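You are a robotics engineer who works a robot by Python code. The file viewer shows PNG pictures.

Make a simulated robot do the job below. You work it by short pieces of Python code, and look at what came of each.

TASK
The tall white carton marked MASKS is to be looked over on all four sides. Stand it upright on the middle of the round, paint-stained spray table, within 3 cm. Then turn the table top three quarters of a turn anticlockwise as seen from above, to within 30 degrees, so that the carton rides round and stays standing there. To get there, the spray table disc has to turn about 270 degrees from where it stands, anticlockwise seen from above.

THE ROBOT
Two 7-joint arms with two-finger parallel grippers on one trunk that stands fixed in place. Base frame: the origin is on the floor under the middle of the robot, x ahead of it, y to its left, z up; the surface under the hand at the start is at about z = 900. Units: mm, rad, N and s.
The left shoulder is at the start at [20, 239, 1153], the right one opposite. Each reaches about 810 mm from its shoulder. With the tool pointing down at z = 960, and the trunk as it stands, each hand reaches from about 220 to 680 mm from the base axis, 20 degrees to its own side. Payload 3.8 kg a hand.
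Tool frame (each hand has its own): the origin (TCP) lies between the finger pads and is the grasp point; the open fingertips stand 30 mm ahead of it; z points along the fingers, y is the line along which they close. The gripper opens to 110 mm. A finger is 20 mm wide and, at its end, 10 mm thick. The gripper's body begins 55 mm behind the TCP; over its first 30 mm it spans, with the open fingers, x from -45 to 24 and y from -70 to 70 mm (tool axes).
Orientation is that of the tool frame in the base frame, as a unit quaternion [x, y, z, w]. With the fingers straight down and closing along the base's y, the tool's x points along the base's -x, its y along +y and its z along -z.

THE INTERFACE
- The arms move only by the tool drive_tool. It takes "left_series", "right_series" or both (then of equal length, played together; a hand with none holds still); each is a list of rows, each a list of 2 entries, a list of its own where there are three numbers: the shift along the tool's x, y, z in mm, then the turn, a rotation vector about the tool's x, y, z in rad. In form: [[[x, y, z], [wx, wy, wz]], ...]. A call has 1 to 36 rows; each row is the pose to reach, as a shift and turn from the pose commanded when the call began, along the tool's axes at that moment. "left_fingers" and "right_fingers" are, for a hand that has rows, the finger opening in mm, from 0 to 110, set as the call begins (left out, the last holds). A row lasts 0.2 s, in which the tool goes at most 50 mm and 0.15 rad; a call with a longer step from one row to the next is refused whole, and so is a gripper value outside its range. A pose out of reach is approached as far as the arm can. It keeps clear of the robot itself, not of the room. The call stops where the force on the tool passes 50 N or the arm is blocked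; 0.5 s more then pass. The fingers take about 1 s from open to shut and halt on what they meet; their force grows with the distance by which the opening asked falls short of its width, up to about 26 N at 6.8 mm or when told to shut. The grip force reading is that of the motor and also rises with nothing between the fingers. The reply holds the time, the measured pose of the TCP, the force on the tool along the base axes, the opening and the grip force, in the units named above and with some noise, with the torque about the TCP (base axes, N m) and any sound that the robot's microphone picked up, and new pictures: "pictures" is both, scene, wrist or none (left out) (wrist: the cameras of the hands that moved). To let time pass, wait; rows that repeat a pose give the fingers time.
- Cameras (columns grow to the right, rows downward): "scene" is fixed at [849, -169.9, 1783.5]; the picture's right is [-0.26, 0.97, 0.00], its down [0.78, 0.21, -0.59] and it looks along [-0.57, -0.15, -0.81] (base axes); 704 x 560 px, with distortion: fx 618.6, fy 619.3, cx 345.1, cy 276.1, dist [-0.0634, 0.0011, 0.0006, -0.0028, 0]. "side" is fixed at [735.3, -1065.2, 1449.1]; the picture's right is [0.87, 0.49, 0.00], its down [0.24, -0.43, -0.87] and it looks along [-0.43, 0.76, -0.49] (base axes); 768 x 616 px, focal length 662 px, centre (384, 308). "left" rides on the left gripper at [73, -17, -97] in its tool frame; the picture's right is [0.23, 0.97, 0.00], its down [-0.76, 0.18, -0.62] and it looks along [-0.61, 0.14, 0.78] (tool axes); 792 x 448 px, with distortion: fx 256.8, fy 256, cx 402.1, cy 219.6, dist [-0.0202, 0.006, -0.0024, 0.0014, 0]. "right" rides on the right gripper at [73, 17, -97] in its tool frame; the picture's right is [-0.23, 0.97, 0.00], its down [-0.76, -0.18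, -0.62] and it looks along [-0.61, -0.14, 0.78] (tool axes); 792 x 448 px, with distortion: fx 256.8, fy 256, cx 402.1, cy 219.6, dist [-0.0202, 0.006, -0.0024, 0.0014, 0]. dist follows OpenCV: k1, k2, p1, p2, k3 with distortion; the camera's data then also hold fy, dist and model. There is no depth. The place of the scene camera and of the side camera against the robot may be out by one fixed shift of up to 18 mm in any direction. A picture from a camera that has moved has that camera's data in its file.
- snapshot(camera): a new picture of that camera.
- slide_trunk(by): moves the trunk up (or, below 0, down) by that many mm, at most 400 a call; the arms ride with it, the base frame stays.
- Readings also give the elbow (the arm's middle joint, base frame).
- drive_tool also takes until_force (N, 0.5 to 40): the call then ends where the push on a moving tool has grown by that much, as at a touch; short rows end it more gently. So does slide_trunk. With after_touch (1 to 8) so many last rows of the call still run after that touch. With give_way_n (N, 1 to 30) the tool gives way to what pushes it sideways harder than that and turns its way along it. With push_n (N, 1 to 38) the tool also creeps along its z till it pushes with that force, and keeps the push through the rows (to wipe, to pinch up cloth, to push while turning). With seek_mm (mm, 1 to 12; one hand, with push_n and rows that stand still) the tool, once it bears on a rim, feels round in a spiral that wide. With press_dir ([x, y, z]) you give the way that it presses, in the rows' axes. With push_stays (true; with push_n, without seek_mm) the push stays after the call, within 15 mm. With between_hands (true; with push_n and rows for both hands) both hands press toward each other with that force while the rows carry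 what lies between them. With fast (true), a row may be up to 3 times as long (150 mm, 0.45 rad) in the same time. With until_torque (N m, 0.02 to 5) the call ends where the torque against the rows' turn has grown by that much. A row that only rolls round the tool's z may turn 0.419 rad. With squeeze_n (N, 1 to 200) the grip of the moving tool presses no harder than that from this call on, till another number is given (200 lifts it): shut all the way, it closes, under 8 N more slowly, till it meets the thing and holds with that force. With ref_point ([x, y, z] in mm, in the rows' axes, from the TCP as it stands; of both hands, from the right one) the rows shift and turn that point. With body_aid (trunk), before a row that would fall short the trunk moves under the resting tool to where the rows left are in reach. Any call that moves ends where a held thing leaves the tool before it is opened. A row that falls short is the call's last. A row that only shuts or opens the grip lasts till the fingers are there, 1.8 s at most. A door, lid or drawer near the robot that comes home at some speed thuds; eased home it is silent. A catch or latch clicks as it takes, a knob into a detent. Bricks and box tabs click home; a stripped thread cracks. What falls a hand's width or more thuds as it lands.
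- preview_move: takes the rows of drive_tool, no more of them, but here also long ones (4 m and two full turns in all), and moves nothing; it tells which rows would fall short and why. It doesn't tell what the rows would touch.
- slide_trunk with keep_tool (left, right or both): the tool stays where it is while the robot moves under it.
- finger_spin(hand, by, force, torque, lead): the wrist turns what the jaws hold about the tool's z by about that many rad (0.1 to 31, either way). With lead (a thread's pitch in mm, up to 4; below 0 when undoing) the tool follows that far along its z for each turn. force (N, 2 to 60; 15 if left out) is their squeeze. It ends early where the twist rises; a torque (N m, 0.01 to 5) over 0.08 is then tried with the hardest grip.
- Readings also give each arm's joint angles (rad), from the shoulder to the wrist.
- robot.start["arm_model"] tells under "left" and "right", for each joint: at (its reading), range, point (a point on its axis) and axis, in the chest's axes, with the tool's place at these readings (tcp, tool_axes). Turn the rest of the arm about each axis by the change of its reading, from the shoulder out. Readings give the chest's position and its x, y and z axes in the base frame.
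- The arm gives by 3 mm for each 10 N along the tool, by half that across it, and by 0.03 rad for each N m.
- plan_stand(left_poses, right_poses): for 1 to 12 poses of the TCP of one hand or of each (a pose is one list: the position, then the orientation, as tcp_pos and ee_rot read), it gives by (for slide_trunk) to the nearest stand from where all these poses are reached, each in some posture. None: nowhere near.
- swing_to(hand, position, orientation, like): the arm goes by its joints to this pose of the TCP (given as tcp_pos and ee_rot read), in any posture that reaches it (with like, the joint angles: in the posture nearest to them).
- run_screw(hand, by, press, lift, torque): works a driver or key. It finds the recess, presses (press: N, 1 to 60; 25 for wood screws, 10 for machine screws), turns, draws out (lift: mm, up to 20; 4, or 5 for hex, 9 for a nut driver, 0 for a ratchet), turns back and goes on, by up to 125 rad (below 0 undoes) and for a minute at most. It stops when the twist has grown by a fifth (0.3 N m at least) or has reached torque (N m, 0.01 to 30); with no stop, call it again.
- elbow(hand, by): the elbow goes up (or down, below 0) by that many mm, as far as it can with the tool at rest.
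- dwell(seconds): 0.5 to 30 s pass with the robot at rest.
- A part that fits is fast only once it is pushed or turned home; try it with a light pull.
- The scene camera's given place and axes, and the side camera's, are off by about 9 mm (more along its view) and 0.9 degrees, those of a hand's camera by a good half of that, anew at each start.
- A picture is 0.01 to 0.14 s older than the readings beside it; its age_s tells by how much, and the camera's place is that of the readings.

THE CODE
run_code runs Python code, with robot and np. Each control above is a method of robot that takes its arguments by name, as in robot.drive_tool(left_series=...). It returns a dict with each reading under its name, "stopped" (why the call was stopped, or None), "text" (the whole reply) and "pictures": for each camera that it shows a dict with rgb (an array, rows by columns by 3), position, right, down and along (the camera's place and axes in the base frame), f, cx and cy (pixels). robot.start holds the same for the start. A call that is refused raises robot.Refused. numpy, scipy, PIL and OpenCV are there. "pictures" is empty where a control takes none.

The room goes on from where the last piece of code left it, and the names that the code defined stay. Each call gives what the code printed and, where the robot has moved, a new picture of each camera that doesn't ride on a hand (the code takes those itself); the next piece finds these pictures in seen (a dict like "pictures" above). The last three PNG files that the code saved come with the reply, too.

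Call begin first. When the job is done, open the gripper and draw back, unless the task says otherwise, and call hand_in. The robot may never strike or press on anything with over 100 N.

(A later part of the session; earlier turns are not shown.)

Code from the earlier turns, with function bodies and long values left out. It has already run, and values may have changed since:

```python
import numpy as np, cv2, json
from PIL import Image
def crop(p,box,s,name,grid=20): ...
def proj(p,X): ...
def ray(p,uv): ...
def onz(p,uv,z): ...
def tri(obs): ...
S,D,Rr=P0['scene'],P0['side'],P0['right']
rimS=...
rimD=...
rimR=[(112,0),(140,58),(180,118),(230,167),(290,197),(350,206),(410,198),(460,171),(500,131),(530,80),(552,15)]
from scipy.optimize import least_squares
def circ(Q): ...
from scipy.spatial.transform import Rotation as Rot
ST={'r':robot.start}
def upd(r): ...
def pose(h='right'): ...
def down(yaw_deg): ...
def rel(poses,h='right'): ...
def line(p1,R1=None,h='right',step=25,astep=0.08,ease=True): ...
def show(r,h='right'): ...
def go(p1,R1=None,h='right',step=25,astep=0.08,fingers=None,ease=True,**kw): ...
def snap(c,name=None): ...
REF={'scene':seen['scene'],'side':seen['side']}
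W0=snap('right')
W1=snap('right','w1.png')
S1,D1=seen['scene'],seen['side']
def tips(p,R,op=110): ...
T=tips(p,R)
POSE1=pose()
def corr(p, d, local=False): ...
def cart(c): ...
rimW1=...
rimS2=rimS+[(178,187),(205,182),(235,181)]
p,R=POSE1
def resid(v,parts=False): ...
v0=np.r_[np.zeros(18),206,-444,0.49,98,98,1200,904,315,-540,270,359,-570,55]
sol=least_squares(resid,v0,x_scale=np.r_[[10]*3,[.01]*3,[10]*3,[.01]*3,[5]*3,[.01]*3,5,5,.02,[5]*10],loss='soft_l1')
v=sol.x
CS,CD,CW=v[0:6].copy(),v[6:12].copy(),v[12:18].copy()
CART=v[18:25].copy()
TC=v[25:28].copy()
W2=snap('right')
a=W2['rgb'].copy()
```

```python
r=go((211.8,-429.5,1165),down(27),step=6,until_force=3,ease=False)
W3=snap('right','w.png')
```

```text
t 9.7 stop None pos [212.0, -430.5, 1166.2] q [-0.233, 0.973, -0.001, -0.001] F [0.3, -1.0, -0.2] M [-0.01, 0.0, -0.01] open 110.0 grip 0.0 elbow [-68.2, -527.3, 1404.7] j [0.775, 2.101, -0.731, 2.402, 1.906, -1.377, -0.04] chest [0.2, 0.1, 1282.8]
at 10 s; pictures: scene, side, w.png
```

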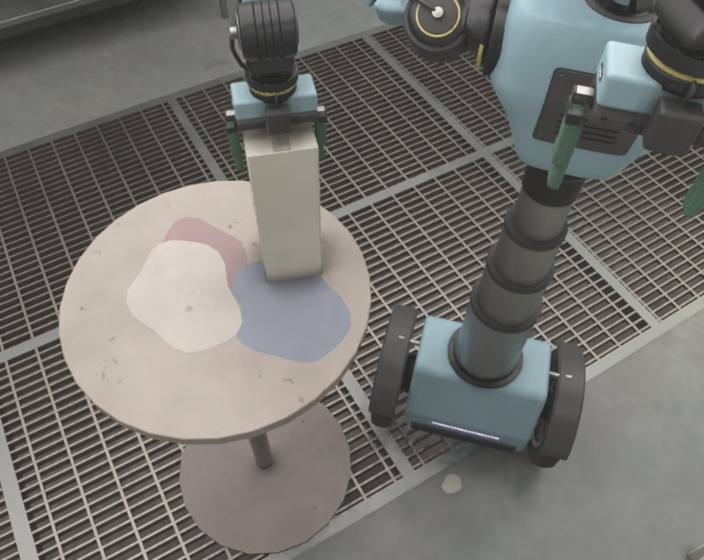

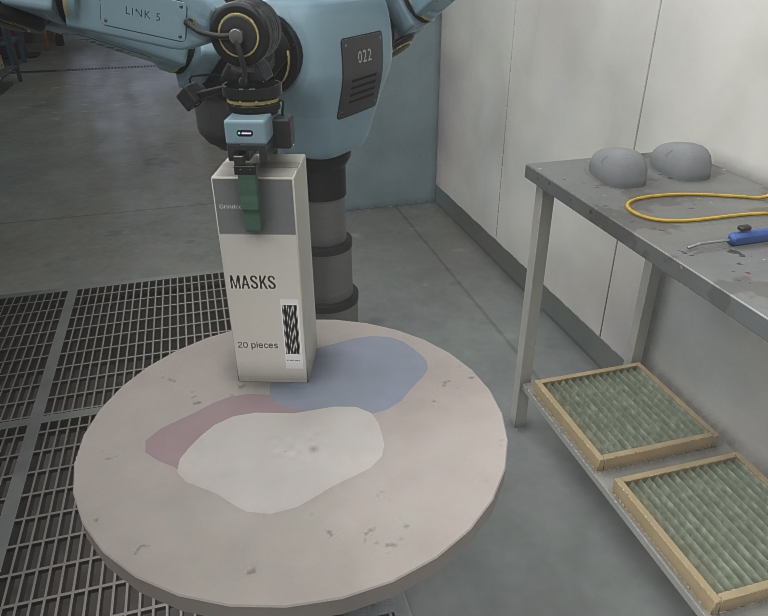

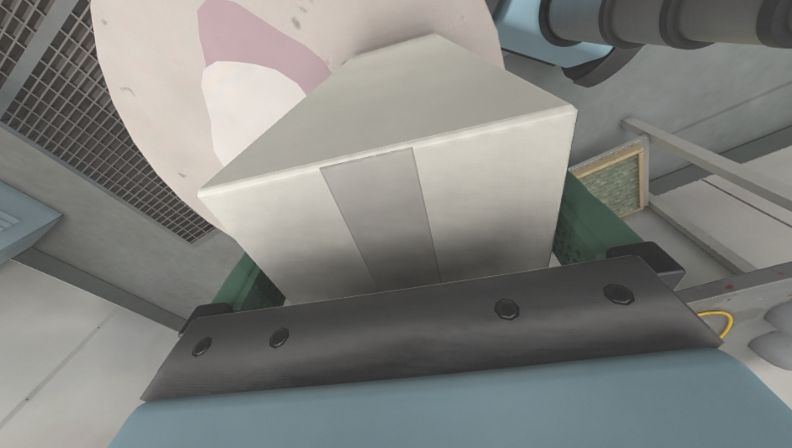

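```python
Z=[[0,0,0],[0,0,0]]
r=upd(robot.dwell(seconds=1)); show(r); F0=np.array(r['right_ft_force'])
r=upd(robot.drive_tool(right_series=[Z]*6,right_fingers=0,squeeze_n=14)); show(r)
p,R=pose(); GRIPZ=p[2]
if r['right_opening']>88:
    r=go(p+[0,0,25],R,step=5)
    r=upd(robot.dwell(seconds=1)); show(r)
W4=snap('right','w.png')
```

```text
t 10.7 stop None pos [212.0, -430.6, 1166.1] q [-0.233, 0.973, -0.001, -0.001] F [-0.2, 0.8, -0.3] M [-0.02, 0.0, -0.01] open 110.0 grip 0.0 elbow [-68.2, -527.3, 1404.7] j [0.775, 2.101, -0.731, 2.402, 1.906, -1.377, -0.04] chest [0.2, 0.1, 1282.8]
t 12.9 stop None pos [211.8, -430.3, 1166.1] q [-0.233, 0.973, -0.001, -0.001] F [-0.5, 1.2, 0.8] M [-0.01, -0.01, 0.03] open 99.1 grip 12.7 elbow [-68.2, -527.3, 1404.7] j [0.775, 2.101, -0.731, 2.403, 1.906, -1.377, -0.038] chest [0.2, 0.1, 1282.8]
t 14.6 stop None pos [212.3, -429.9, 1191.2] q [-0.233, 0.973, -0.001, -0.001] F [0.1, 0.4, -3.2] M [0.0, 0.0, 0.02] open 99.1 grip 12.4 elbow [-71.8, -526.8, 1406.5] j [0.789, 2.112, -0.653, 2.377, 1.976, -1.445, -0.052] chest [0.3, -0.1, 1282.7]
t 15.6 stop None pos [212.4, -429.9, 1191.1] q [-0.233, 0.973, -0.001, -0.001] F [-0.9, 0.1, -2.8] M [0.0, 0.0, 0.01] open 99.1 grip 13.1 elbow [-71.8, -526.8, 1406.5] j [0.789, 2.112, -0.654, 2.377, 1.976, -1.445, -0.052] chest [0.3, -0.1, 1282.7]
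at 16 s; pictures: scene, side, w.png
```

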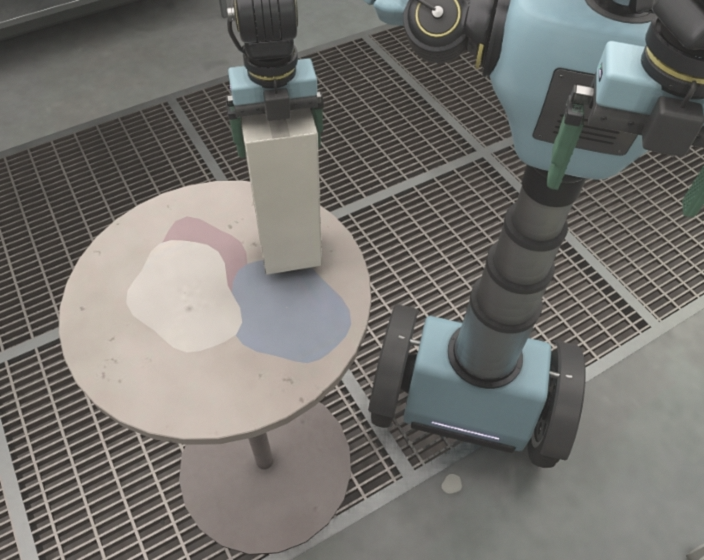

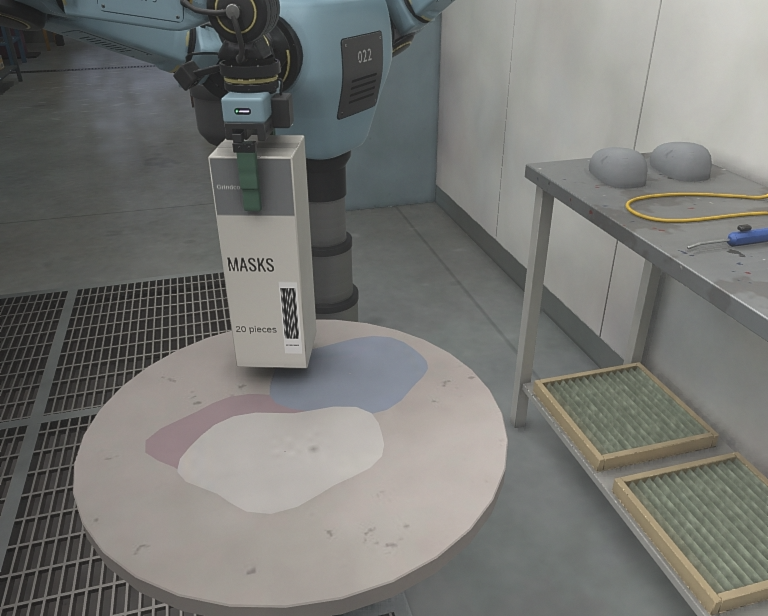

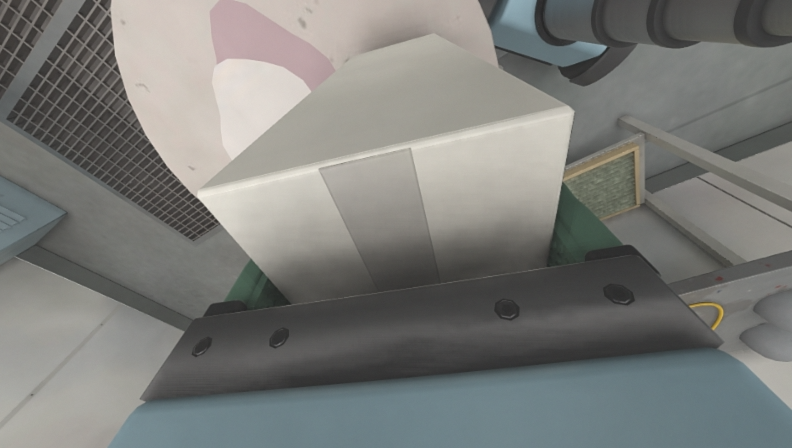

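```python
r=go((318.3,-529.5,1191),down(27),step=12)
r=go((318.3,-529.5,1172),down(27),step=5)
r=go((318.3,-529.5,1161),down(27),step=1,ease=False,until_force=3)
r=upd(robot.dwell(seconds=1)); show(r)
```

```text
t 19.3 stop None pos [319.0, -529.9, 1190.3] q [-0.233, 0.973, -0.001, -0.001] F [0.3, -0.4, -2.4] M [0.02, 0.02, 0.03] open 99.1 grip 12.2 elbow [27.7, -561.6, 1333.0] j [0.511, 1.733, -0.335, 1.824, 1.752, -1.71, -0.272] chest [0.3, -0.1, 1282.7]
t 20.6 stop None pos [317.0, -528.9, 1171.6] q [-0.233, 0.972, -0.001, -0.001] F [-0.7, 0.3, -2.8] M [0.01, 0.0, 0.01] open 99.1 grip 12.6 elbow [22.8, -560.1, 1339.1] j [0.515, 1.752, -0.408, 1.843, 1.752, -1.637, -0.274] chest [0.4, -0.2, 1282.7]
t 23.1 stop stopped in row 10 (right hand): the force on the tool changed by as much as was asked; the commanded pose now lies on the row's line, as far along as the tool got pos [318.7, -528.6, 1164.6] q [-0.233, 0.973, -0.001, -0.001] F [0.1, 1.0, -2.6] M [0.0, 0.0, -0.03] open 99.1 grip 12.0 elbow [23.4, -558.9, 1335.4] j [0.511, 1.752, -0.426, 1.845, 1.745, -1.618, -0.274] chest [0.3, 0.0, 1282.7]
t 24.1 stop None pos [318.8, -528.7, 1164.6] q [-0.233, 0.973, -0.001, -0.001] F [-0.3, 0.4, -2.1] M [-0.01, 0.01, -0.02] open 99.1 grip 12.8 elbow [23.4, -558.9, 1335.4] j [0.511, 1.751, -0.424, 1.845, 1.745, -1.618, -0.274] chest [0.3, -0.1, 1282.7]
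at 24 s; pictures: scene, side
```

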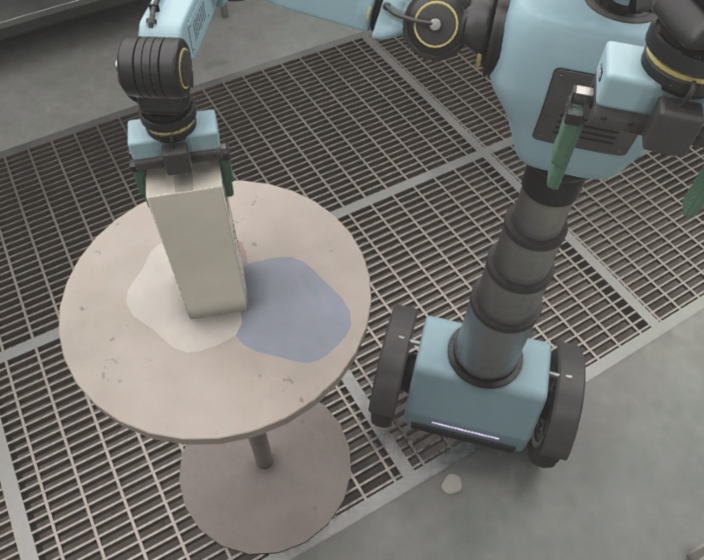

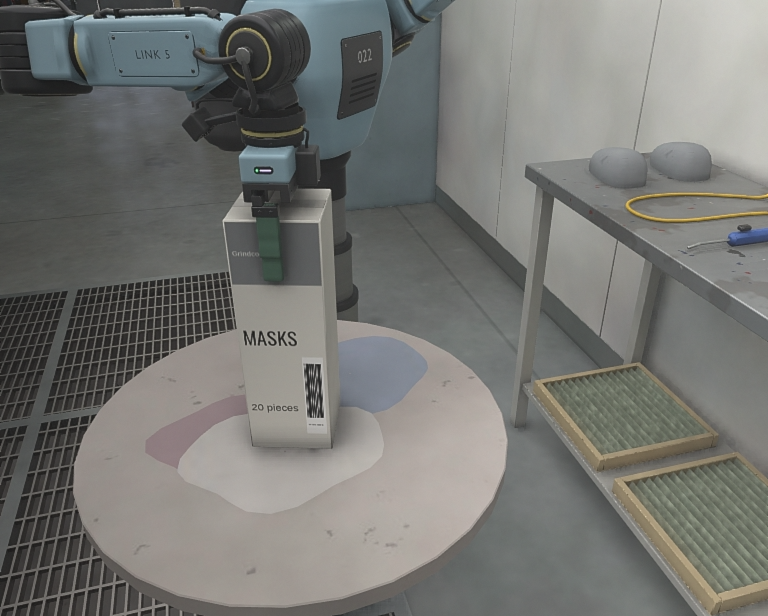

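```python
r=upd(robot.drive_tool(right_series=[[[0,0,0.8],[0,0,0]]]*4)); show(r)
r=upd(robot.drive_tool(right_series=[Z]*5,right_fingers=110)); show(r)
p,R=pose()
if r['right_opening']>108:
    r=go(p+[0,0,80],R,step=6,ease=False,until_force=3)
    r=go(p+[0,0,140],R,step=20)
W5=snap('right','w.png')
```

```text
t 25.0 stop None pos [318.7, -528.7, 1164.6] q [-0.233, 0.972, -0.002, 0.0] F [-0.6, 0.4, 0.2] M [0.0, 0.07, 0.03] open 99.1 grip 12.6 elbow [23.4, -558.9, 1335.4] j [0.51, 1.751, -0.426, 1.845, 1.745, -1.618, -0.274] chest [0.2, 0.1, 1282.8]
t 26.4 stop None pos [317.5, -529.2, 1165.1] q [-0.235, 0.972, 0.0, 0.001] F [-0.6, 0.5, 0.2] M [0.0, 0.03, -0.02] open 110.0 grip 0.0 elbow [20.8, -558.7, 1338.6] j [0.513, 1.758, -0.435, 1.847, 1.749, -1.606, -0.281] chest [0.2, 0.1, 1282.8]
t 30.0 stop None pos [317.9, -529.9, 1245.1] q [-0.236, 0.972, -0.001, 0.001] F [-0.4, -0.5, 0.2] M [-0.01, 0.01, 0.03] open 110.0 grip 0.0 elbow [23.0, -545.7, 1382.7] j [0.274, 1.873, -0.073, 1.756, 1.897, -1.714, -0.319] chest [0.2, 0.2, 1283.0]
t 31.3 stop None pos [317.7, -528.7, 1305.2] q [-0.235, 0.972, 0.003, 0.001] F [0.0, 0.6, 0.3] M [0.0, 0.01, 0.02] open 110.0 grip 0.1 elbow [28.7, -534.5, 1417.2] j [0.157, 1.983, 0.099, 1.639, 2.011, -1.789, -0.368] chest [0.3, 0.2, 1282.9]
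at 31 s; pictures: scene, side, w.png
```

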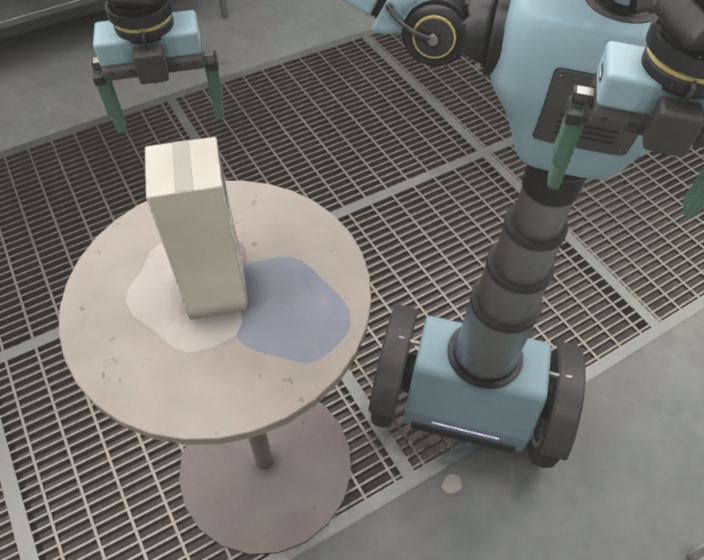

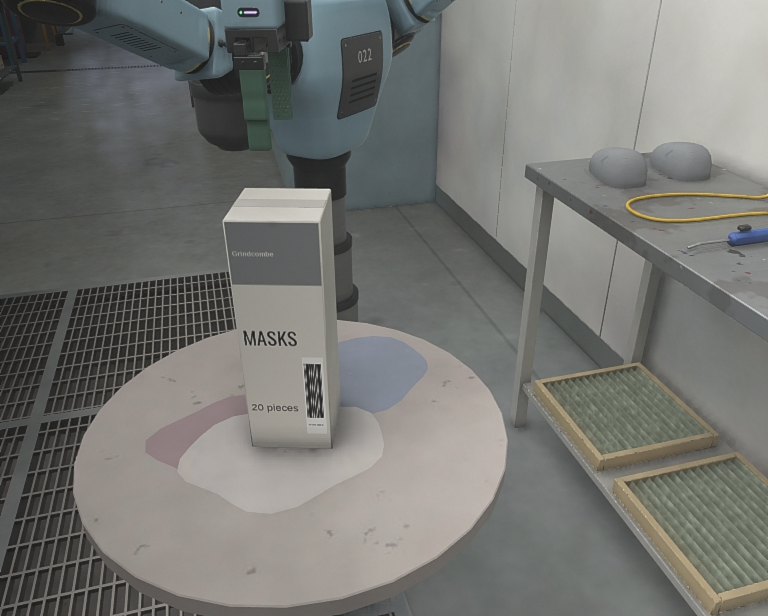

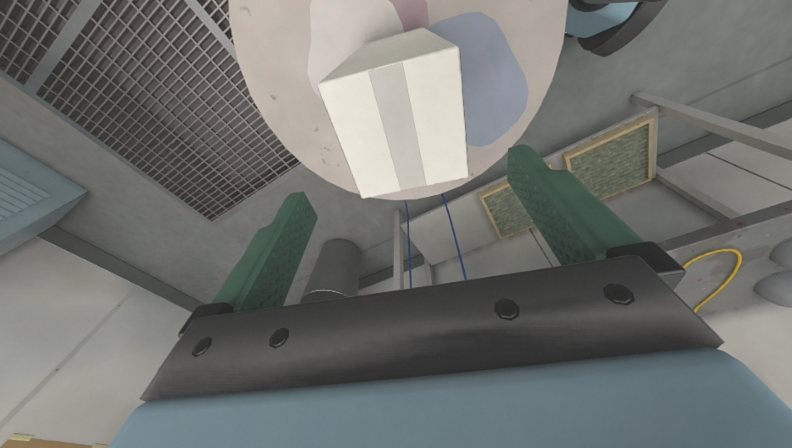

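```python
CX,CY,ZT=TC[0],TC[1],CART[6]
def topview(p,c,N=600):
    g=np.arange(N)-N/2
    X,Y=np.meshgrid(g,-g)
    uv=proj(corr(p,c),np.stack([CX+X.ravel(),CY+Y.ravel(),np.full(N*N,ZT)],1)).astype(np.float32).reshape(N,N,2)
    return cv2.remap(p['rgb'],uv[...,0],uv[...,1],cv2.INTER_CUBIC)
def tv(ps,pd,name):
    a=np.hstack([topview(ps,CS),topview(pd,CD)]).copy()
    for o in (0,600):
        cv2.circle(a,(300+o,300),int(TC[2]),(255,0,0),1); cv2.drawMarker(a,(300+o,300),(255,0,0),0,10)
    Image.fromarray(a).save(name)
tv(REF['scene'],REF['side'],'a.png'); tv(seen['scene'],seen['side'],'b.png')
PLACED={'scene':seen['scene'],'side':seen['side']}
RAD=235
def ring(th,z,rad=None):
    rad=rad or RAD; t=np.radians(th)
    return np.array([CX+rad*np.cos(t),CY+rad*np.sin(t),z]),down(th-180)
r=upd(robot.slide_trunk(by=60)); show(r)
path=[ring(185,1330),ring(185,1150),ring(185,960),ring(165,960),ring(150,960)]+[ring(t,930) for t in range(150,241,10)]
print(robot.preview_move(right_series=rel(path))['text'])
```

```text
t 32.6 stop None pos [318.1, -528.4, 1365.3] q [-0.235, 0.972, 0.003, 0.001] F [0.4, 0.3, -0.7] M [0.0, -0.01, 0.02] open 110.0 grip 0.0 elbow [30.8, -530.3, 1477.8] j [0.161, 1.99, 0.093, 1.639, 2.018, -1.784, -0.372] chest [1.2, 0.6, 1342.4]
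every row is in reach
at 33 s; pictures: scene, side, a.png, b.png
```

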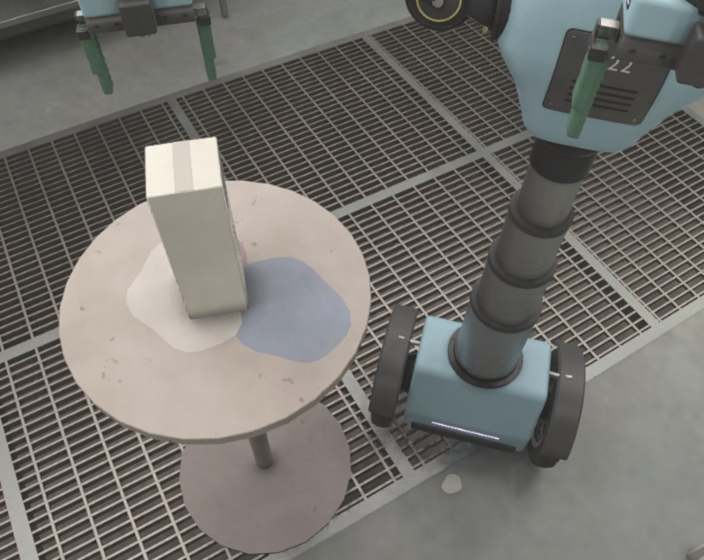

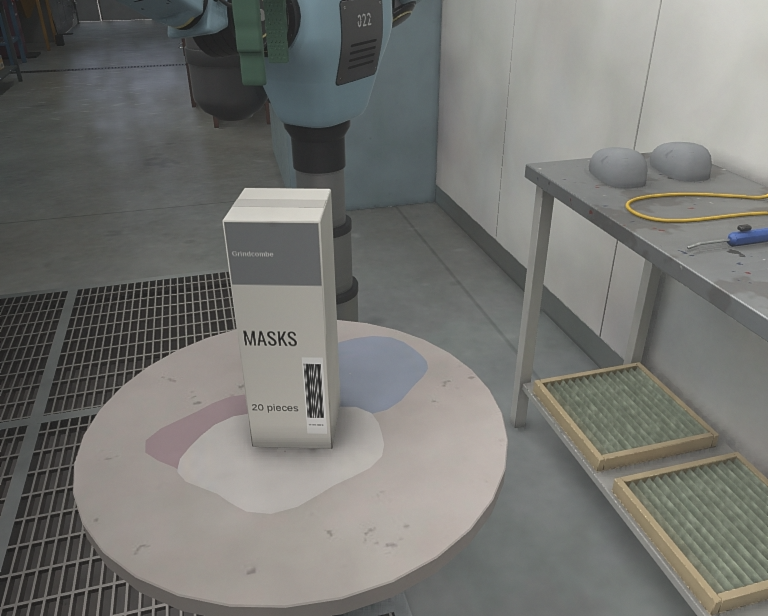

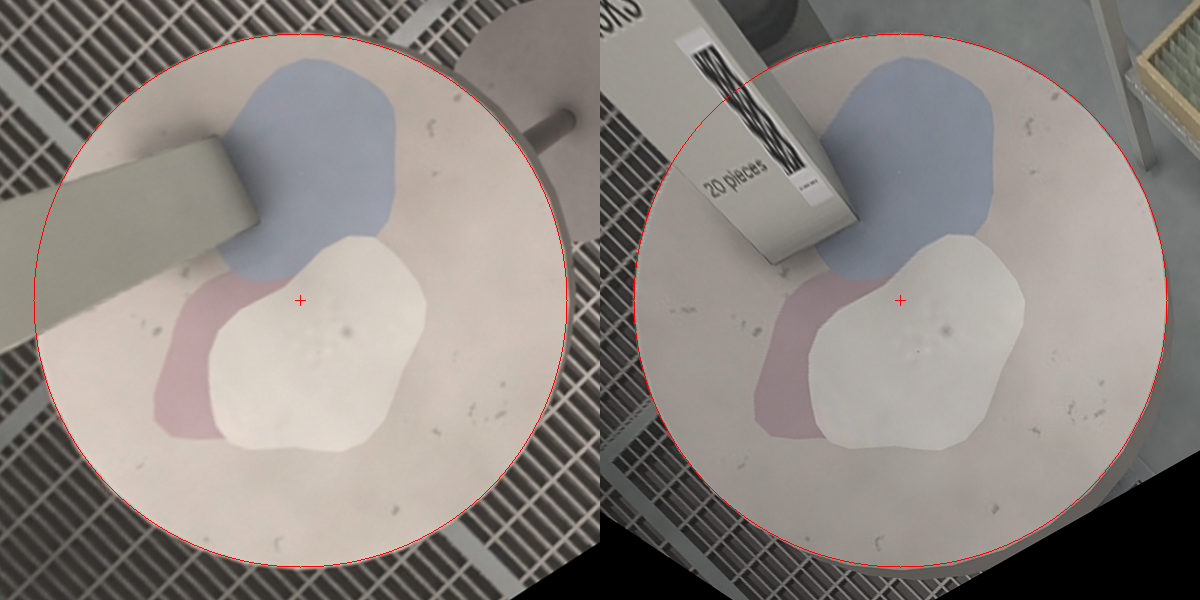

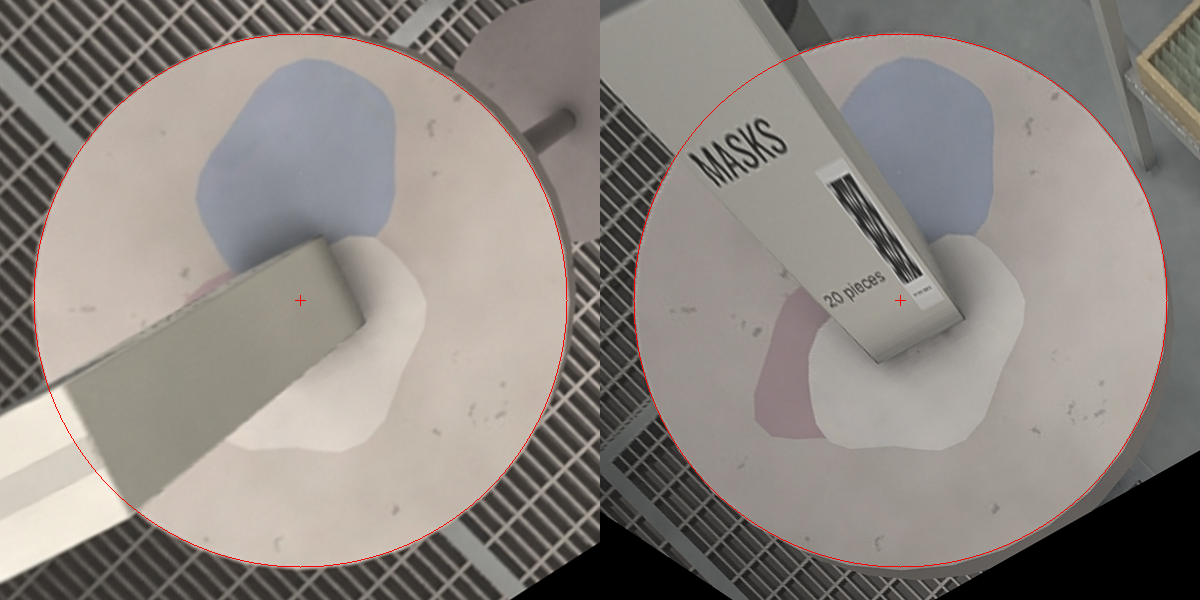

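```python
def clearance():
    r=ST['r']; p,R=pose(); sh=np.array(r['chest position'])+[20,-239,0]; e=np.array(r['right_elbow']); w=p-R.apply([0,0,190])
    t=np.linspace(0,1,30)[:,None]; Q=np.vstack([sh+(e-sh)*t,e+(w-e)*t,w+(p-w)*t])
    d=np.hypot(np.maximum(np.hypot(Q[:,0]-CX,Q[:,1]-CY)-70,0),np.maximum(Q[:,2]-1200,0))
    print('arm axis to carton',d.min().round())
r=go(*ring(185,1330),step=25,fingers=0,squeeze_n=200); clearance()
r=go(*ring(185,1150),step=25); clearance()
```

```text
t 35.8 stop None pos [83.9, -548.3, 1328.6] q [-0.045, 0.999, -0.002, 0.0] F [-0.2, 0.1, -0.1] M [-0.04, 0.01, -0.03] open 0.0 grip 19.7 elbow [-191.4, -453.8, 1454.2] j [1.154, 2.487, -0.906, 2.094, 2.056, -1.73, -0.333] chest [-1.0, 0.1, 1343.3]
arm axis to carton 209.0
t 38.2 stop None pos [85.6, -549.9, 1150.3] q [-0.041, 0.999, -0.001, 0.0] F [0.4, 0.1, -0.2] M [-0.03, -0.01, 0.03] open 0.0 grip 19.2 elbow [-200.0, -471.9, 1397.9] j [1.332, 2.433, -1.531, 2.267, 1.635, -1.363, -0.253] chest [-0.2, -0.2, 1344.2]
arm axis to carton 163.0
at 38 s; pictures: scene, side
```

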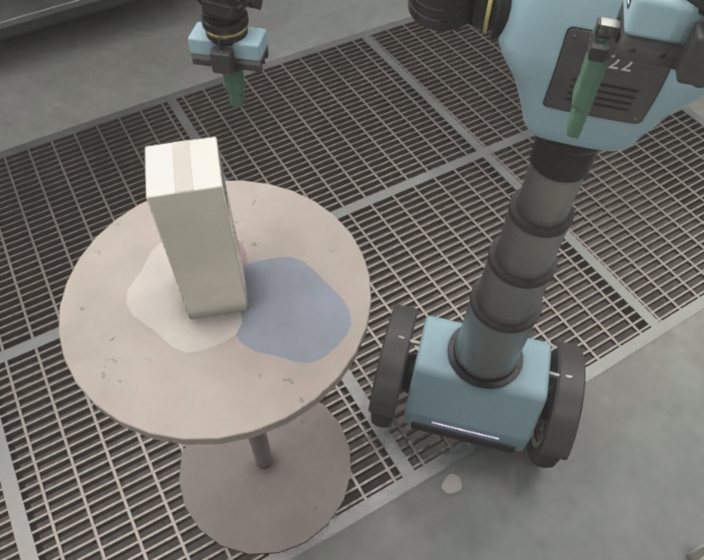

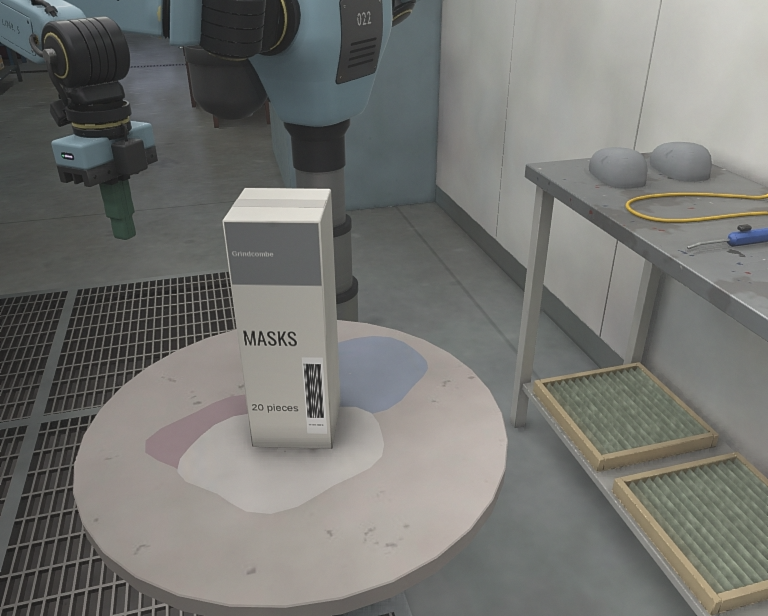

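```python
def arc(t0,t1,z,dstep=4,ease=True):
    n=int(min(34,max(1,np.ceil(abs(t1-t0)/dstep*(1.3 if ease else 1)))))
    ts=np.arange(1,n+1)/n
    if ease: ts=0.3*ts+0.7*(0.5-0.5*np.cos(np.pi*ts))
    return [ring(t0+(t1-t0)*t,z) for t in ts]
r=go(*ring(185,960),step=25); clearance()
r=upd(robot.drive_tool(right_series=rel(arc(185,150,960)))); show(r); clearance()
snap('right','w.png');
```

```text
t 40.6 stop None pos [81.9, -548.9, 959.9] q [-0.045, 0.999, 0.005, 0.0] F [0.5, 0.6, -0.8] M [0.01, -0.02, -0.03] open 0.0 grip 19.6 elbow [-144.2, -516.6, 1342.1] j [1.459, 2.173, -2.217, 2.058, 1.244, -0.899, -0.113] chest [-1.2, -1.3, 1341.9]
arm axis to carton 167.0
t 43.5 stop None pos [114.6, -412.2, 959.5] q [0.259, 0.966, -0.003, 0.0] F [0.2, -0.5, 0.2] M [0.0, 0.01, 0.03] open 0.0 grip 19.0 elbow [-95.8, -539.5, 1318.6] j [1.576, 1.997, -2.457, 2.423, 0.824, -1.044, 1.162] chest [-0.6, -0.2, 1340.4]
arm axis to carton 165.0
at 43 s; pictures: scene, side, w.png
```

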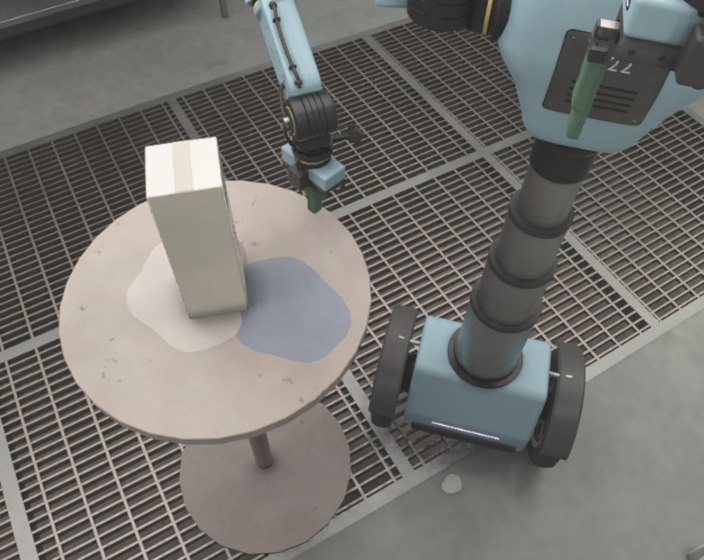

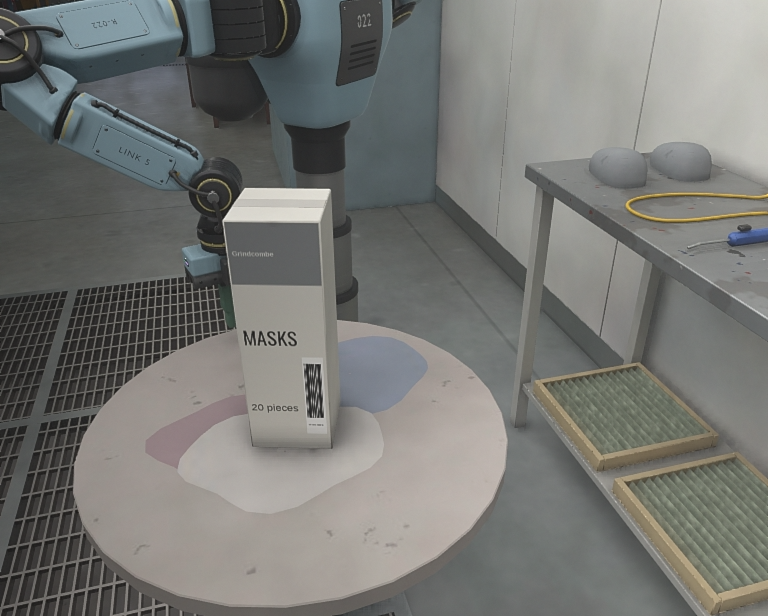

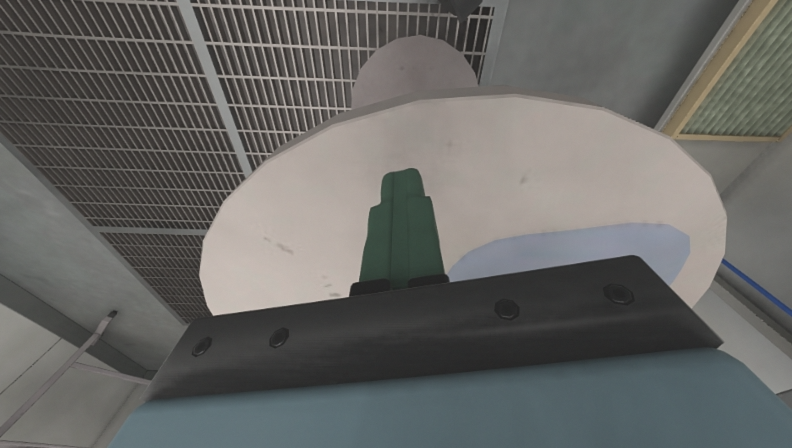

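```python
r=go(*ring(150,938),step=6)
r=go(*ring(150,926),step=1,ease=False,until_force=2.5)
p,R=pose(); ZC=p[2]; print('contact z',ZC)
if r['stopped']:
    rows=rel([ring(150,ZC)]*4+arc(150,170,ZC,dstep=2)+[ring(170,ZC)]*2)
    r=upd(robot.drive_tool(right_series=rows,push_n=6)); show(r); print(r['text']); clearance()
```

```text
t 45.1 stop None pos [115.7, -409.8, 938.2] q [0.259, 0.966, -0.002, 0.001] F [0.5, 0.5, 0.2] M [0.02, 0.02, 0.02] open 0.0 grip 19.0 elbow [-51.7, -553.4, 1328.3] j [1.471, 1.847, -2.489, 2.356, 0.731, -0.904, 1.328] chest [0.9, 0.6, 1346.5]
t 47.5 stop stopped in row 10 (right hand): the force on the tool changed by as much as was asked; the commanded pose now lies on the row's line, as far along as the tool got pos [114.4, -411.3, 929.7] q [0.259, 0.966, 0.002, 0.0] F [-1.3, 0.0, 0.4] M [-0.01, 0.02, 0.0] open 0.0 grip 19.3 elbow [-27.5, -557.8, 1335.6] j [1.265, 1.777, -2.346, 2.335, 0.703, -0.826, 1.412] chest [-0.2, 1.0, 1344.5]
contact z 929.7
t 51.5 stop None pos [86.0, -488.2, 930.2] q [0.089, 0.996, 0.001, 0.001] F [-2.8, 1.1, 6.3] M [0.0, 0.06, 0.01] open 0.0 grip 19.0 elbow [-62.0, -550.0, 1373.3] j [1.047, 1.911, -2.155, 2.173, 0.918, -0.621, 0.724] chest [-0.5, 1.4, 1344.5]
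time: 51.5
left_tcp_pos: [421.0, -17.6, 1480.5]
left_ee_rot: [0.0, 1.0, 0.001, 0.0]
left_ft_force: [-0.8, -0.3, 0.0]
left_mean force: [0.02, -0.13, -0.07]
left_moment: [-0.02, -0.04, -0.01]
left_opening: 110.3
left_grasp_force: 0.1
left_joint angles: [2.18, -0.007, -1.422, 0.958, -1.112, 2.009, -2.026]
left_elbow: [280.4, 208.0, 1532.2]
right_tcp_pos: [86.0, -488.2, 930.2]
right_ee_rot: [0.089, 0.996, 0.001, 0.001]
right_ft_force: [-2.8, 1.1, 6.3]
right_mean force: [-1.72, 0.77, 6.34]
right_moment: [0.0, 0.06, 0.01]
right_opening: 0.0
right_grasp_force: 19.0
right_joint angles: [1.047, 1.911, -2.155, 2.173, 0.918, -0.621, 0.724]
right_elbow: [-62.0, -550.0, 1373.3]
right joints allow a turn about the tool's z of: [2.967, -5.934]
trunk travel left (down, up): [-442.0, 128.0]
chest position: [-0.5, 1.4, 1344.5]
chest axes: [[1.0, 0.0, 0.0002], [0.0, 1.0, -0.0005], [-0.0002, 0.0005, 1.0]]
arm axis to carton 166.0
at 52 s; pictures: scene, side
```

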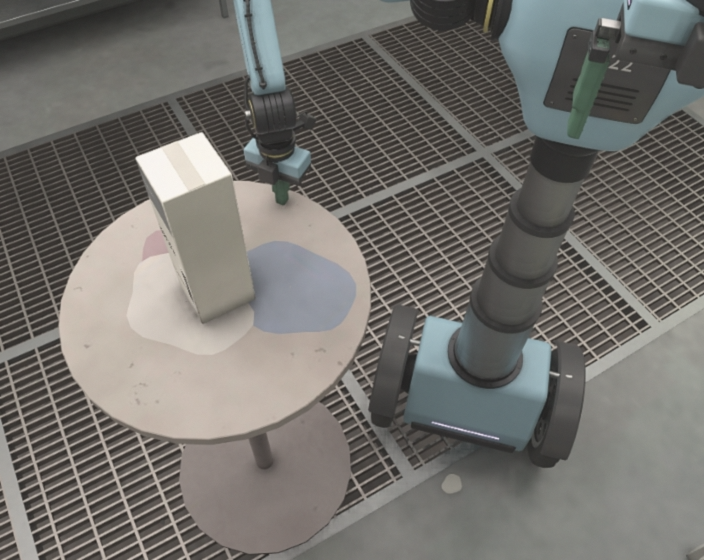

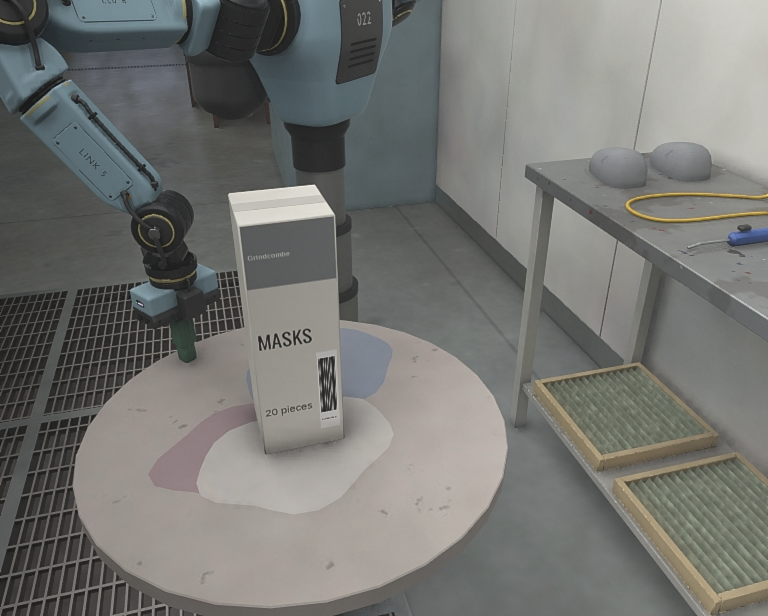

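```python
def polar(p,c):
    rr=np.arange(90,255,2.); th=np.radians(np.arange(0,360,0.5))
    Rr_,Th=np.meshgrid(rr,th)
    uv=proj(corr(p,c),np.stack([CX+(Rr_*np.cos(Th)).ravel(),CY+(Rr_*np.sin(Th)).ravel(),np.full(Th.size,ZT)],1)).astype(np.float32).reshape(*Th.shape,2)
    a=cv2.remap(p['rgb'],uv[...,0],uv[...,1],cv2.INTER_LINEAR).astype(float)
    s=a.sum(2)+1
    f=np.stack([(a[...,2]-a[...,0])/s,(a[...,0]-a[...,1])/s],2)
    return f-np.median(f,axis=(0,1))
def angle(ps,pd):
    out=[]
    for k,p,c in (('scene',ps,CS),('side',pd,CD)):
        a=polar(PLACED[k],c); b=polar(p,c)
        fa=np.stack([np.clip(a[...,0]-0.025,0,0.04),np.clip(a[...,1]-0.02,0,0.03)],2); fb=np.stack([np.clip(b[...,0]-0.025,0,0.04),np.clip(b[...,1]-0.02,0,0.03)],2)
        sc=[(np.roll(fa,i,0)*fb).sum() for i in range(720)]
        out.append(np.argmax(sc)/2)
    return out
print('angle',angle(seen['scene'],seen['side']))
p,R=pose()
rows=rel([ring(170,p[2])]*2+arc(170,240,p[2],dstep=3)[:31]+[ring(240,p[2])]*2)
print(len(rows))
r=upd(robot.drive_tool(right_series=rows,push_n=6)); show(r); clearance()
print('angle',angle(snap('scene'),snap('side')))
```

```text
angle [np.float64(19.5), np.float64(18.0)]
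35
t 58.9 stop None pos [202.3, -733.3, 930.1] q [-0.501, 0.866, -0.002, -0.001] F [-0.5, -1.2, 4.4] M [0.03, 0.02, 0.05] open 0.0 grip 19.8 elbow [50.5, -557.7, 1310.8] j [1.012, 1.522, -1.932, 1.007, 2.154, -0.813, -1.794] chest [-0.3, 1.0, 1344.4]
arm axis to carton 151.0
angle [np.float64(89.5), np.float64(104.5)]
at 59 s; pictures: scene, side
```

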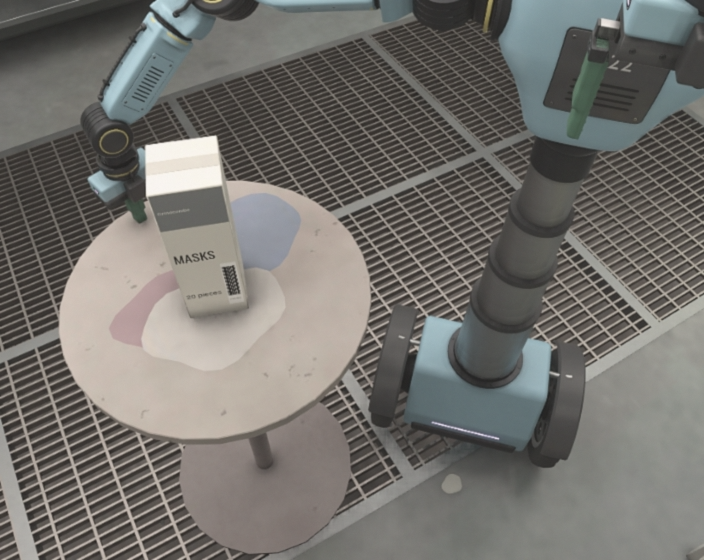

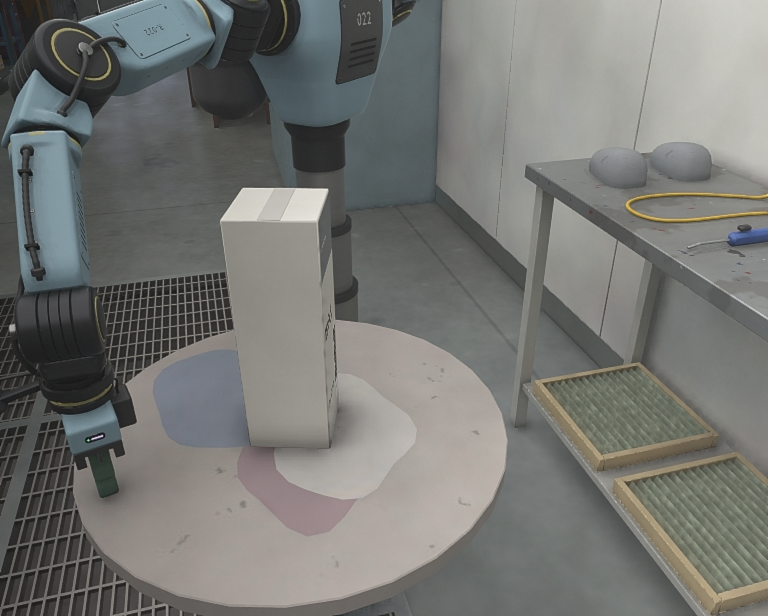

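```python
def lift():
    p,R=pose(); return go(p+[0,0,30],R,step=6)
def back(t0,t1):
    tm=(t0+t1)/2
    for a,b in ((t0,tm),(tm,t1)):
        r=upd(robot.drive_tool(right_series=rel(arc(a,b,960,dstep=4)))); show(r); clearance()
        assert not r['stopped']
def stroke(t0,t1):
    r=go(*ring(t0,936),step=6)
    r=go(*ring(t0,926),step=1,ease=False,until_force=2.5)
    assert r['stopped']
    p,R=pose(); tm=(t0+t1)/2
    for a,b,n in ((t0,tm,4),(tm,t1,1)):
        p,R=pose()
        rows=rel([ring(a,p[2])]*n+arc(a,b,p[2],dstep=2.2)+[ring(b,p[2])]*3)
        r=upd(robot.drive_tool(right_series=rows,push_n=6)); show(r); clearance()
        assert not r['stopped']
lift(); back(240,150)
print('angle',angle(snap('scene'),snap('side')))
stroke(150,240); lift()
print('angle',angle(snap('scene'),snap('side')))
```

```text
t 60.6 stop None pos [201.2, -732.0, 958.0] q [-0.501, 0.866, -0.001, -0.001] F [0.7, 0.7, -0.1] M [0.0, 0.02, -0.01] open 0.0 grip 19.1 elbow [33.8, -562.9, 1327.7] j [1.061, 1.599, -1.871, 1.093, 2.032, -0.881, -1.723] chest [-0.2, 0.8, 1344.5]
t 63.9 stop None pos [91.3, -589.7, 960.5] q [-0.13, 0.991, -0.001, 0.001] F [0.5, -0.3, -1.2] M [0.0, 0.03, -0.03] open 0.0 grip 19.7 elbow [-60.0, -545.4, 1403.6] j [0.845, 1.97, -1.883, 1.904, 1.529, -0.552, -0.354] chest [-0.5, -0.8, 1344.1]
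arm axis to carton 165.0
t 67.2 stop None pos [113.1, -412.2, 961.0] q [0.256, 0.967, -0.001, -0.002] F [-0.4, 0.1, -0.1] M [0.0, -0.03, 0.02] open 0.0 grip 19.5 elbow [-41.1, -559.4, 1359.2] j [1.119, 1.836, -2.147, 2.402, 0.766, -0.86, 1.36] chest [0.1, -0.3, 1348.6]
arm axis to carton 165.0
angle [np.float64(89.5), np.float64(105.0)]
t 68.7 stop None pos [116.7, -412.6, 933.7] q [0.259, 0.966, -0.001, -0.001] F [-0.3, 0.1, -0.4] M [0.01, 0.02, 0.0] open 0.0 grip 19.6 elbow [-16.6, -560.1, 1344.3] j [1.11, 1.744, -2.21, 2.335, 0.688, -0.806, 1.463] chest [0.2, -0.4, 1348.6]
t 70.8 stop stopped in row 8 (right hand): the force on the tool changed by as much as was asked; the commanded pose now lies on the row's line, as far along as the tool got pos [113.6, -409.5, 930.7] q [0.259, 0.966, 0.002, 0.003] F [-0.2, 0.6, 0.2] M [0.03, 0.04, 0.01] open 0.0 grip 18.9 elbow [-13.1, -560.8, 1346.9] j [1.105, 1.733, -2.225, 2.328, 0.654, -0.789, 1.491] chest [0.1, -0.4, 1348.6]
t 77.7 stop None pos [90.7, -591.7, 929.4] q [-0.129, 0.992, 0.001, -0.001] F [-1.9, -0.6, 3.7] M [0.02, 0.0, 0.02] open 0.0 grip 19.9 elbow [-30.7, -555.6, 1391.9] j [0.714, 1.859, -1.869, 1.826, 1.536, -0.428, -0.311] chest [-0.2, 0.1, 1348.6]
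arm axis to carton 165.0
t 84.1 stop None pos [200.2, -731.5, 930.5] q [-0.502, 0.865, -0.003, -0.001] F [-1.0, 0.1, 6.8] M [0.02, 0.06, 0.0] open 0.0 grip 19.4 elbow [52.5, -555.8, 1315.0] j [0.908, 1.515, -1.834, 1.002, 2.157, -0.803, -1.799] chest [-0.2, 0.2, 1348.6]
arm axis to carton 150.0
t 85.9 stop None pos [202.2, -731.4, 957.0] q [-0.502, 0.865, -0.002, -0.001] F [-0.6, -0.7, 0.6] M [-0.02, 0.03, -0.03] open 0.0 grip 19.7 elbow [36.4, -560.4, 1328.9] j [0.953, 1.59, -1.78, 1.089, 2.044, -0.864, -1.728] chest [0.1, -0.4, 1348.6]
angle [np.float64(180.5), np.float64(179.5)]
at 86 s; pictures: scene, side
```

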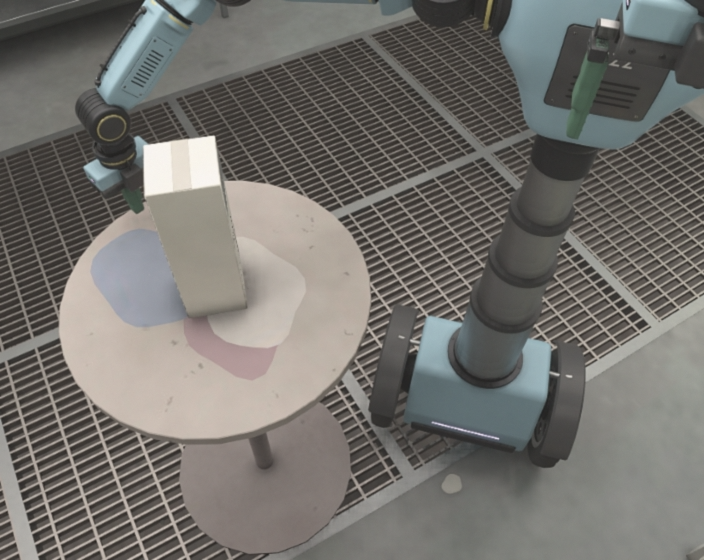

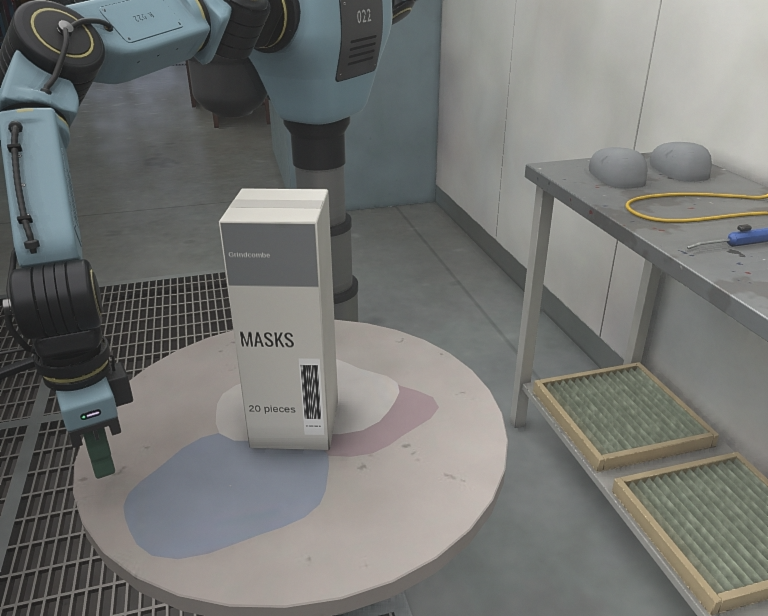

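```python
back(240,150)
print('angle',angle(snap('scene'),snap('side')))
stroke(150,240); lift()
print('angle',angle(snap('scene'),snap('side')))
```

```text
t 89.2 stop None pos [91.6, -589.2, 960.9] q [-0.131, 0.991, 0.002, 0.0] F [-0.2, 0.2, 1.3] M [0.0, -0.01, -0.03] open 0.0 grip 20.1 elbow [-46.0, -549.9, 1415.9] j [0.7, 1.958, -1.794, 1.908, 1.574, -0.49, -0.36] chest [0.4, -0.0, 1346.1]
arm axis to carton 164.0
t 92.5 stop None pos [114.7, -412.4, 961.0] q [0.261, 0.965, -0.001, 0.001] F [0.3, -0.1, -0.5] M [0.02, 0.02, 0.01] open 0.0 grip 19.3 elbow [-31.8, -561.0, 1368.8] j [0.948, 1.822, -1.998, 2.414, 0.75, -0.833, 1.414] chest [0.5, -0.1, 1346.1]
arm axis to carton 164.0
angle [np.float64(180.5), np.float64(179.5)]
t 94.1 stop None pos [113.9, -410.5, 935.1] q [0.26, 0.966, -0.001, 0.001] F [-0.6, 0.3, -0.4] M [0.0, -0.02, 0.02] open 0.0 grip 19.6 elbow [-9.3, -561.6, 1353.7] j [0.932, 1.738, -2.053, 2.349, 0.667, -0.791, 1.501] chest [0.4, -0.1, 1346.1]
t 96.3 stop stopped in row 9 (right hand): the force on the tool changed by as much as was asked; the commanded pose now lies on the row's line, as far along as the tool got pos [114.2, -412.0, 929.6] q [0.259, 0.966, 0.003, -0.002] F [0.3, 0.3, 0.7] M [0.01, -0.01, 0.02] open 0.0 grip 19.4 elbow [-5.2, -559.9, 1349.8] j [0.927, 1.726, -2.054, 2.328, 0.674, -0.77, 1.497] chest [0.4, -0.0, 1346.1]
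t 103.3 stop None pos [90.2, -589.2, 930.2] q [-0.133, 0.991, 0.0, -0.002] F [-1.6, 0.3, 5.7] M [0.02, 0.0, 0.06] open 0.0 grip 19.0 elbow [-16.0, -557.1, 1396.6] j [0.513, 1.854, -1.721, 1.841, 1.548, -0.372, -0.288] chest [0.2, 0.2, 1346.1]
arm axis to carton 165.0
t 109.9 stop None pos [200.9, -733.6, 929.6] q [-0.499, 0.867, -0.002, 0.001] F [-0.8, 0.1, 6.0] M [0.01, 0.04, 0.01] open 0.0 grip 19.2 elbow [50.4, -557.9, 1312.2] j [0.773, 1.52, -1.682, 0.998, 2.147, -0.819, -1.796] chest [0.3, 0.4, 1346.1]
arm axis to carton 152.0
t 111.5 stop None pos [201.6, -732.5, 958.6] q [-0.499, 0.867, -0.002, 0.003] F [-0.4, 0.5, -0.5] M [0.02, -0.01, -0.01] open 0.0 grip 19.0 elbow [33.8, -562.2, 1326.7] j [0.808, 1.595, -1.637, 1.084, 2.065, -0.867, -1.738] chest [0.4, -0.0, 1346.1]
angle [np.float64(269.0), np.float64(269.5)]
at 112 s; pictures: scene, side
```

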